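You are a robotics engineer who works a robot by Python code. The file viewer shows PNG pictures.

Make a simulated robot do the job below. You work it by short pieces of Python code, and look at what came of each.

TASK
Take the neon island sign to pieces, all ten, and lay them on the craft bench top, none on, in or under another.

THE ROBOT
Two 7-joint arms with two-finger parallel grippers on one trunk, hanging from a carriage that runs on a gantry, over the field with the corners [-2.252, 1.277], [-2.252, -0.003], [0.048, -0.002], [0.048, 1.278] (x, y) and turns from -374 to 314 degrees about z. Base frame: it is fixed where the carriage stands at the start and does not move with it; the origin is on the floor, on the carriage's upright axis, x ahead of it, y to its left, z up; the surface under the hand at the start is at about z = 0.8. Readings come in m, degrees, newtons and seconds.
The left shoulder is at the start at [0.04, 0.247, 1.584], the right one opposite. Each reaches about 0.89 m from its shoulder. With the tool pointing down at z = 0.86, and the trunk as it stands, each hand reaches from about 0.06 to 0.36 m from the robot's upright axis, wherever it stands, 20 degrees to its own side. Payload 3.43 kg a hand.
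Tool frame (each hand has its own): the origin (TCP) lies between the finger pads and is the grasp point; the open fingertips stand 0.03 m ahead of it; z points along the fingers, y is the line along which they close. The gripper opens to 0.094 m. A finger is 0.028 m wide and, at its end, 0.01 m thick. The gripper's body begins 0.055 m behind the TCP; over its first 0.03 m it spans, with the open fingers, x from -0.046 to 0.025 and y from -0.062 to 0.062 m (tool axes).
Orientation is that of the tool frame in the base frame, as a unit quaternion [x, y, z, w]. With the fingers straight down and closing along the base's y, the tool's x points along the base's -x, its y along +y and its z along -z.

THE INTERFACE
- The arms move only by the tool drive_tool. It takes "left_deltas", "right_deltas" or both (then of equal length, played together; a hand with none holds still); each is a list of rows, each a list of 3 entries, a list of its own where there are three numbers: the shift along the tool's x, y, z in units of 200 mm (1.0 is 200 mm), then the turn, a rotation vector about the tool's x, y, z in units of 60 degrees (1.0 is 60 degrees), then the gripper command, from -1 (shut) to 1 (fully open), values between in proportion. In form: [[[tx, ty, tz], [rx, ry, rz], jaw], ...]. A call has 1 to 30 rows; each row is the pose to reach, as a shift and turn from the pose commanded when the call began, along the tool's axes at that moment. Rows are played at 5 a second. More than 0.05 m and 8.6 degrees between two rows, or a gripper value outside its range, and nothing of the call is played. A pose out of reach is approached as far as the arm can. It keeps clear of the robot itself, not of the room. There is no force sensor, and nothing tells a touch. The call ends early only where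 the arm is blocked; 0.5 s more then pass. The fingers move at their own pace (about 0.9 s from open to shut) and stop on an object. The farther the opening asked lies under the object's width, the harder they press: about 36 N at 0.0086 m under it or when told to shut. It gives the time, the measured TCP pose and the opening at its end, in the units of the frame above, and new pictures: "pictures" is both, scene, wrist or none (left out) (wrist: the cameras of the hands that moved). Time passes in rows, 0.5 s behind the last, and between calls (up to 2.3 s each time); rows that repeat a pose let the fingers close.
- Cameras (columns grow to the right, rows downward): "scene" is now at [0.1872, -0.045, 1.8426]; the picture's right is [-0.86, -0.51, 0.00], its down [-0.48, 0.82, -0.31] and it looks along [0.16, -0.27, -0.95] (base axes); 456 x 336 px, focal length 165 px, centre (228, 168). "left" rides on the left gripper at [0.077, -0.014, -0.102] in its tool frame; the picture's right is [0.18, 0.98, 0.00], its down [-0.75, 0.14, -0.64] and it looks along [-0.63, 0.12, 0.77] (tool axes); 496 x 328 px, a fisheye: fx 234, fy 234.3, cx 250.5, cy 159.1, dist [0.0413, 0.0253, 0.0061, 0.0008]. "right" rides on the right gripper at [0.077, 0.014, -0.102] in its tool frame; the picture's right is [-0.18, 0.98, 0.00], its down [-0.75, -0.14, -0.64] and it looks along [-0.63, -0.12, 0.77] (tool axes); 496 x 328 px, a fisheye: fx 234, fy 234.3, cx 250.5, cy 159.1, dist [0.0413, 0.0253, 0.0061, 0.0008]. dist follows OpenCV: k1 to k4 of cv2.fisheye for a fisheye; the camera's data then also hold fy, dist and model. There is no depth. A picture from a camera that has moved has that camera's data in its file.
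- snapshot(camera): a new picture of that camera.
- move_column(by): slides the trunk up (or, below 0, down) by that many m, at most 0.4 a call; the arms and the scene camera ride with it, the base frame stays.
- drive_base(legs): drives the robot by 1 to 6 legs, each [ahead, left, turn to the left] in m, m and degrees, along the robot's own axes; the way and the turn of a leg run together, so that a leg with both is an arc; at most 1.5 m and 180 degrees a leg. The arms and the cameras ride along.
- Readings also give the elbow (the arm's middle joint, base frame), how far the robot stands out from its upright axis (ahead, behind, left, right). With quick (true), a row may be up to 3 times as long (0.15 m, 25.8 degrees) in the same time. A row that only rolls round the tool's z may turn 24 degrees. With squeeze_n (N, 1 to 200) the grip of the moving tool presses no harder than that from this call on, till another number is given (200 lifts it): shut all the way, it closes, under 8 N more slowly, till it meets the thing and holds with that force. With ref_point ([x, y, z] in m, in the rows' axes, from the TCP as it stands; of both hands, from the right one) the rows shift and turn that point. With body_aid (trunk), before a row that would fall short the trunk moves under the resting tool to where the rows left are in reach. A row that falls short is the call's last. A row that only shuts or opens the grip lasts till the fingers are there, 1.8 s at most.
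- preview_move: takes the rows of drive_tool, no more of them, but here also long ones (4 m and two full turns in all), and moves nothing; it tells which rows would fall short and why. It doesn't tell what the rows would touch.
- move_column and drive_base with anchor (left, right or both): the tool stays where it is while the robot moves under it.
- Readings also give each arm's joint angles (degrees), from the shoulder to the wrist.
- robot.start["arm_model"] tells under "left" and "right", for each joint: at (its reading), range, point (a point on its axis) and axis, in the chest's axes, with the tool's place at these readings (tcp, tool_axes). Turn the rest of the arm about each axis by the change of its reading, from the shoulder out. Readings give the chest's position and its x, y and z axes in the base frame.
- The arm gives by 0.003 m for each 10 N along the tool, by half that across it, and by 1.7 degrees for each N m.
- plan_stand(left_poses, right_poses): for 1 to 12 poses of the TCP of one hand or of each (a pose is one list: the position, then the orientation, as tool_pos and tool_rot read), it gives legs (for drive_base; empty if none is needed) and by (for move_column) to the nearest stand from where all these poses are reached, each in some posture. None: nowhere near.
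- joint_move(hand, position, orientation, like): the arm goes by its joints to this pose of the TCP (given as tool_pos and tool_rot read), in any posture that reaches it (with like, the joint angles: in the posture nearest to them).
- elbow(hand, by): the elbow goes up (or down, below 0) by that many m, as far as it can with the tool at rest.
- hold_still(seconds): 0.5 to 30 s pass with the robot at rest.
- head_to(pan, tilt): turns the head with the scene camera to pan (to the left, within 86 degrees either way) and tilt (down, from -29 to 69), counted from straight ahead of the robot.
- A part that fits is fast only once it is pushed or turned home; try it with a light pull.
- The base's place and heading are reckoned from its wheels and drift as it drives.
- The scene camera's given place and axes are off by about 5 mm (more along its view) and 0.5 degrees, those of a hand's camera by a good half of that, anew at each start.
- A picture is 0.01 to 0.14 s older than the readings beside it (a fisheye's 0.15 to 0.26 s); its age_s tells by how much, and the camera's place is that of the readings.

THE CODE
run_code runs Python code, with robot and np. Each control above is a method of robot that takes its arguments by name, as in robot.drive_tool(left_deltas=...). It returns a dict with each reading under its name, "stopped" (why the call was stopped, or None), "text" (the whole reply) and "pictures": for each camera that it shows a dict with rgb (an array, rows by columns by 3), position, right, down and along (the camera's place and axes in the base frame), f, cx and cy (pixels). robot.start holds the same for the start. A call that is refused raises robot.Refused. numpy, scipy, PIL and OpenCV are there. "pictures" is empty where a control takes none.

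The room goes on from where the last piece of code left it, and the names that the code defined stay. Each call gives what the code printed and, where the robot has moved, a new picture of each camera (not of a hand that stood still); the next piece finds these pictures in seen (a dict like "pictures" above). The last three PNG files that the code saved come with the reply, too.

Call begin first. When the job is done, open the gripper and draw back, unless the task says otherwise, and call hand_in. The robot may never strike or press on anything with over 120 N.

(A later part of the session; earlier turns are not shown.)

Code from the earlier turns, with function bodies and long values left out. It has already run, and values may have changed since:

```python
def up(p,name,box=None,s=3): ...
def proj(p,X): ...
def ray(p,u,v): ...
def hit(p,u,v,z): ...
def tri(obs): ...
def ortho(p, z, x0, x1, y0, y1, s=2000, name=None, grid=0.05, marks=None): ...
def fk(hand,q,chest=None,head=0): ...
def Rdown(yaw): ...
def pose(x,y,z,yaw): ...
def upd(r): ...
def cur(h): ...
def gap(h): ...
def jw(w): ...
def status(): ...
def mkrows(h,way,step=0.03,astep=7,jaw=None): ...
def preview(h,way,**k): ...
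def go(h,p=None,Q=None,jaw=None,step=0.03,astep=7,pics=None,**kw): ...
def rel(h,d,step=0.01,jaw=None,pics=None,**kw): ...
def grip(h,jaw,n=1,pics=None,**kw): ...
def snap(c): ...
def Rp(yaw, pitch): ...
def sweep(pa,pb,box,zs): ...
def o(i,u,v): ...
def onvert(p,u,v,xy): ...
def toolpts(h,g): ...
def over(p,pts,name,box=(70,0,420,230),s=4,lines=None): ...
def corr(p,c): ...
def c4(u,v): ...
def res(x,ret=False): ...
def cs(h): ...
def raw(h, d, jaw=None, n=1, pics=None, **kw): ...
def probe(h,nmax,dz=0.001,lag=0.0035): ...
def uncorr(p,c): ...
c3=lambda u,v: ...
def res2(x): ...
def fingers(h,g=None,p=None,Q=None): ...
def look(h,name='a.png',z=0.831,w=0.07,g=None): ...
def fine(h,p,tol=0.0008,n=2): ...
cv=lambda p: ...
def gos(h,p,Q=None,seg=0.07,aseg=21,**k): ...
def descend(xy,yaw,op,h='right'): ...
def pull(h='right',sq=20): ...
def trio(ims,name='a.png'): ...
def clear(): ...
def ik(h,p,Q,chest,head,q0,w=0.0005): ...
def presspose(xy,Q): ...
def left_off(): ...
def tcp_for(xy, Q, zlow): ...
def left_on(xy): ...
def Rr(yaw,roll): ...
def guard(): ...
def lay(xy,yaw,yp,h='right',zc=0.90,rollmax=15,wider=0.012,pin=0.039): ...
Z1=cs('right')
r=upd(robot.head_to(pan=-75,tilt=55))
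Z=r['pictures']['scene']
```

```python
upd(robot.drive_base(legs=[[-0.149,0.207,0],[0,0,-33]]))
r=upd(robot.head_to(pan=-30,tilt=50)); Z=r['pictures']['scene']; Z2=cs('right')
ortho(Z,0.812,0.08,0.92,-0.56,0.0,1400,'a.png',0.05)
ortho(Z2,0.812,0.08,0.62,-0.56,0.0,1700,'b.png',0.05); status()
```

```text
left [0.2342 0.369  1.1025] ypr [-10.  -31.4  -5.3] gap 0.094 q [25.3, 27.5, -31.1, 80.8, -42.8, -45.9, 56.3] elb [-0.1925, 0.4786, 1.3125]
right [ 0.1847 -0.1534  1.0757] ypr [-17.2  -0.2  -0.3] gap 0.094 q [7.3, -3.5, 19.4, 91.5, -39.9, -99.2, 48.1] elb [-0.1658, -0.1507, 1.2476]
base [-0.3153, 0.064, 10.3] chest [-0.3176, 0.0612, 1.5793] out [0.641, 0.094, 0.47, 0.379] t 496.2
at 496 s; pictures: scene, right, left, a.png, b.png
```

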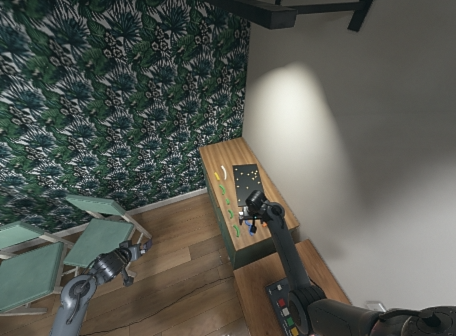

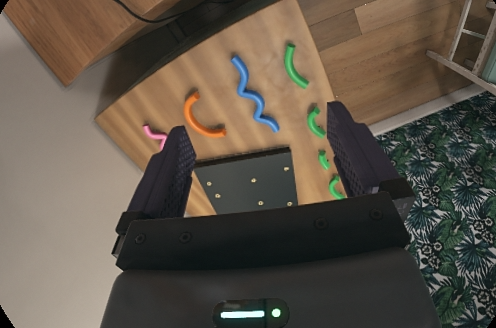

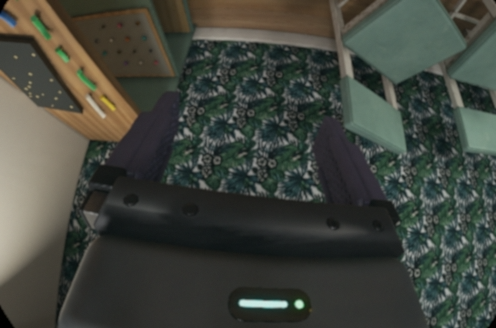

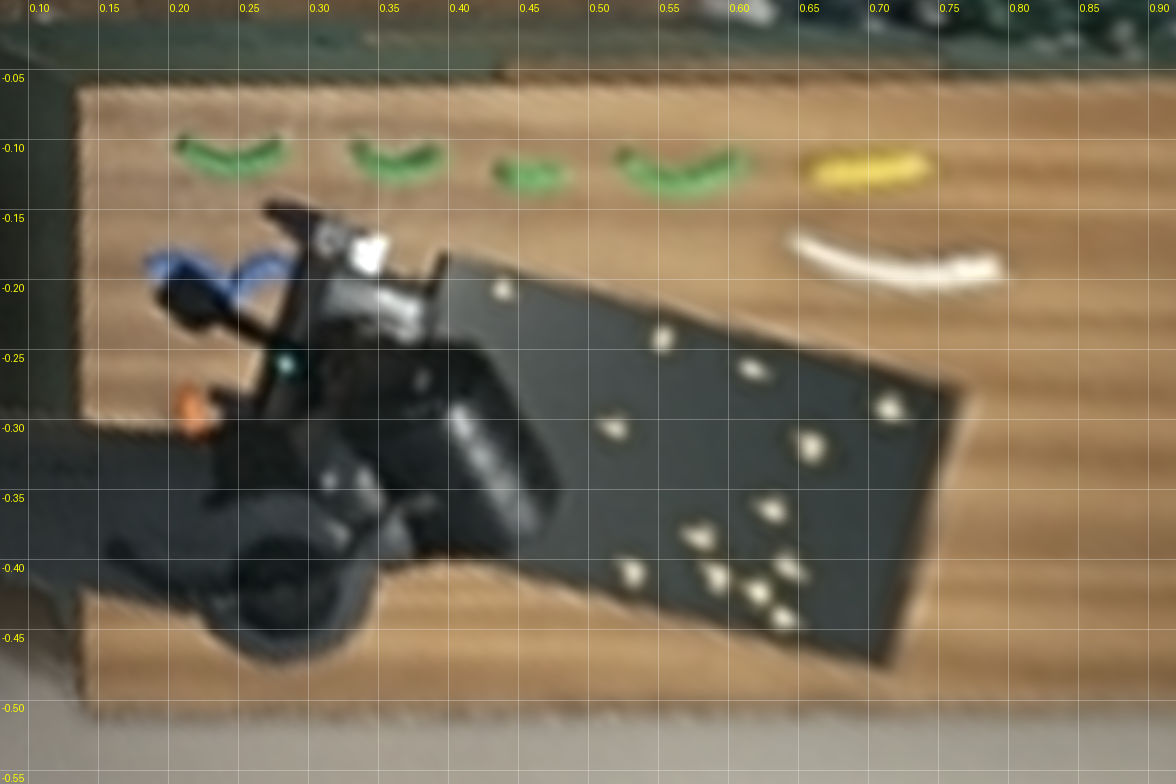

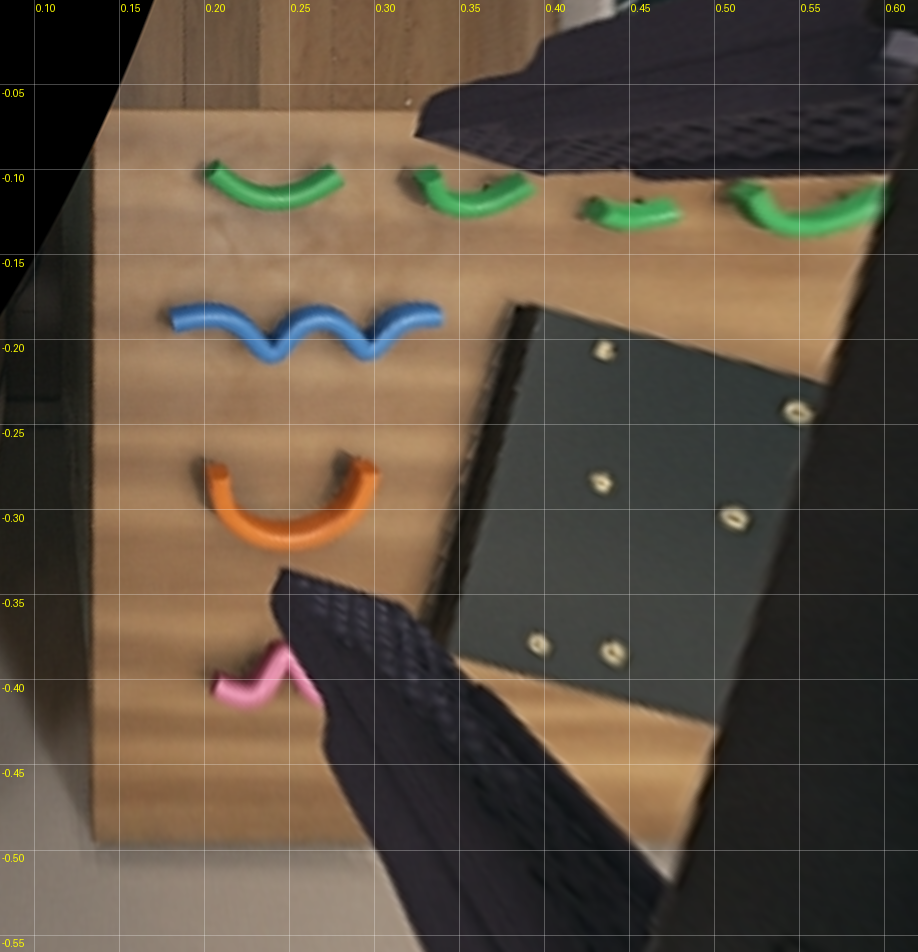

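Request:
hand_in()

```text
Handed in.
```

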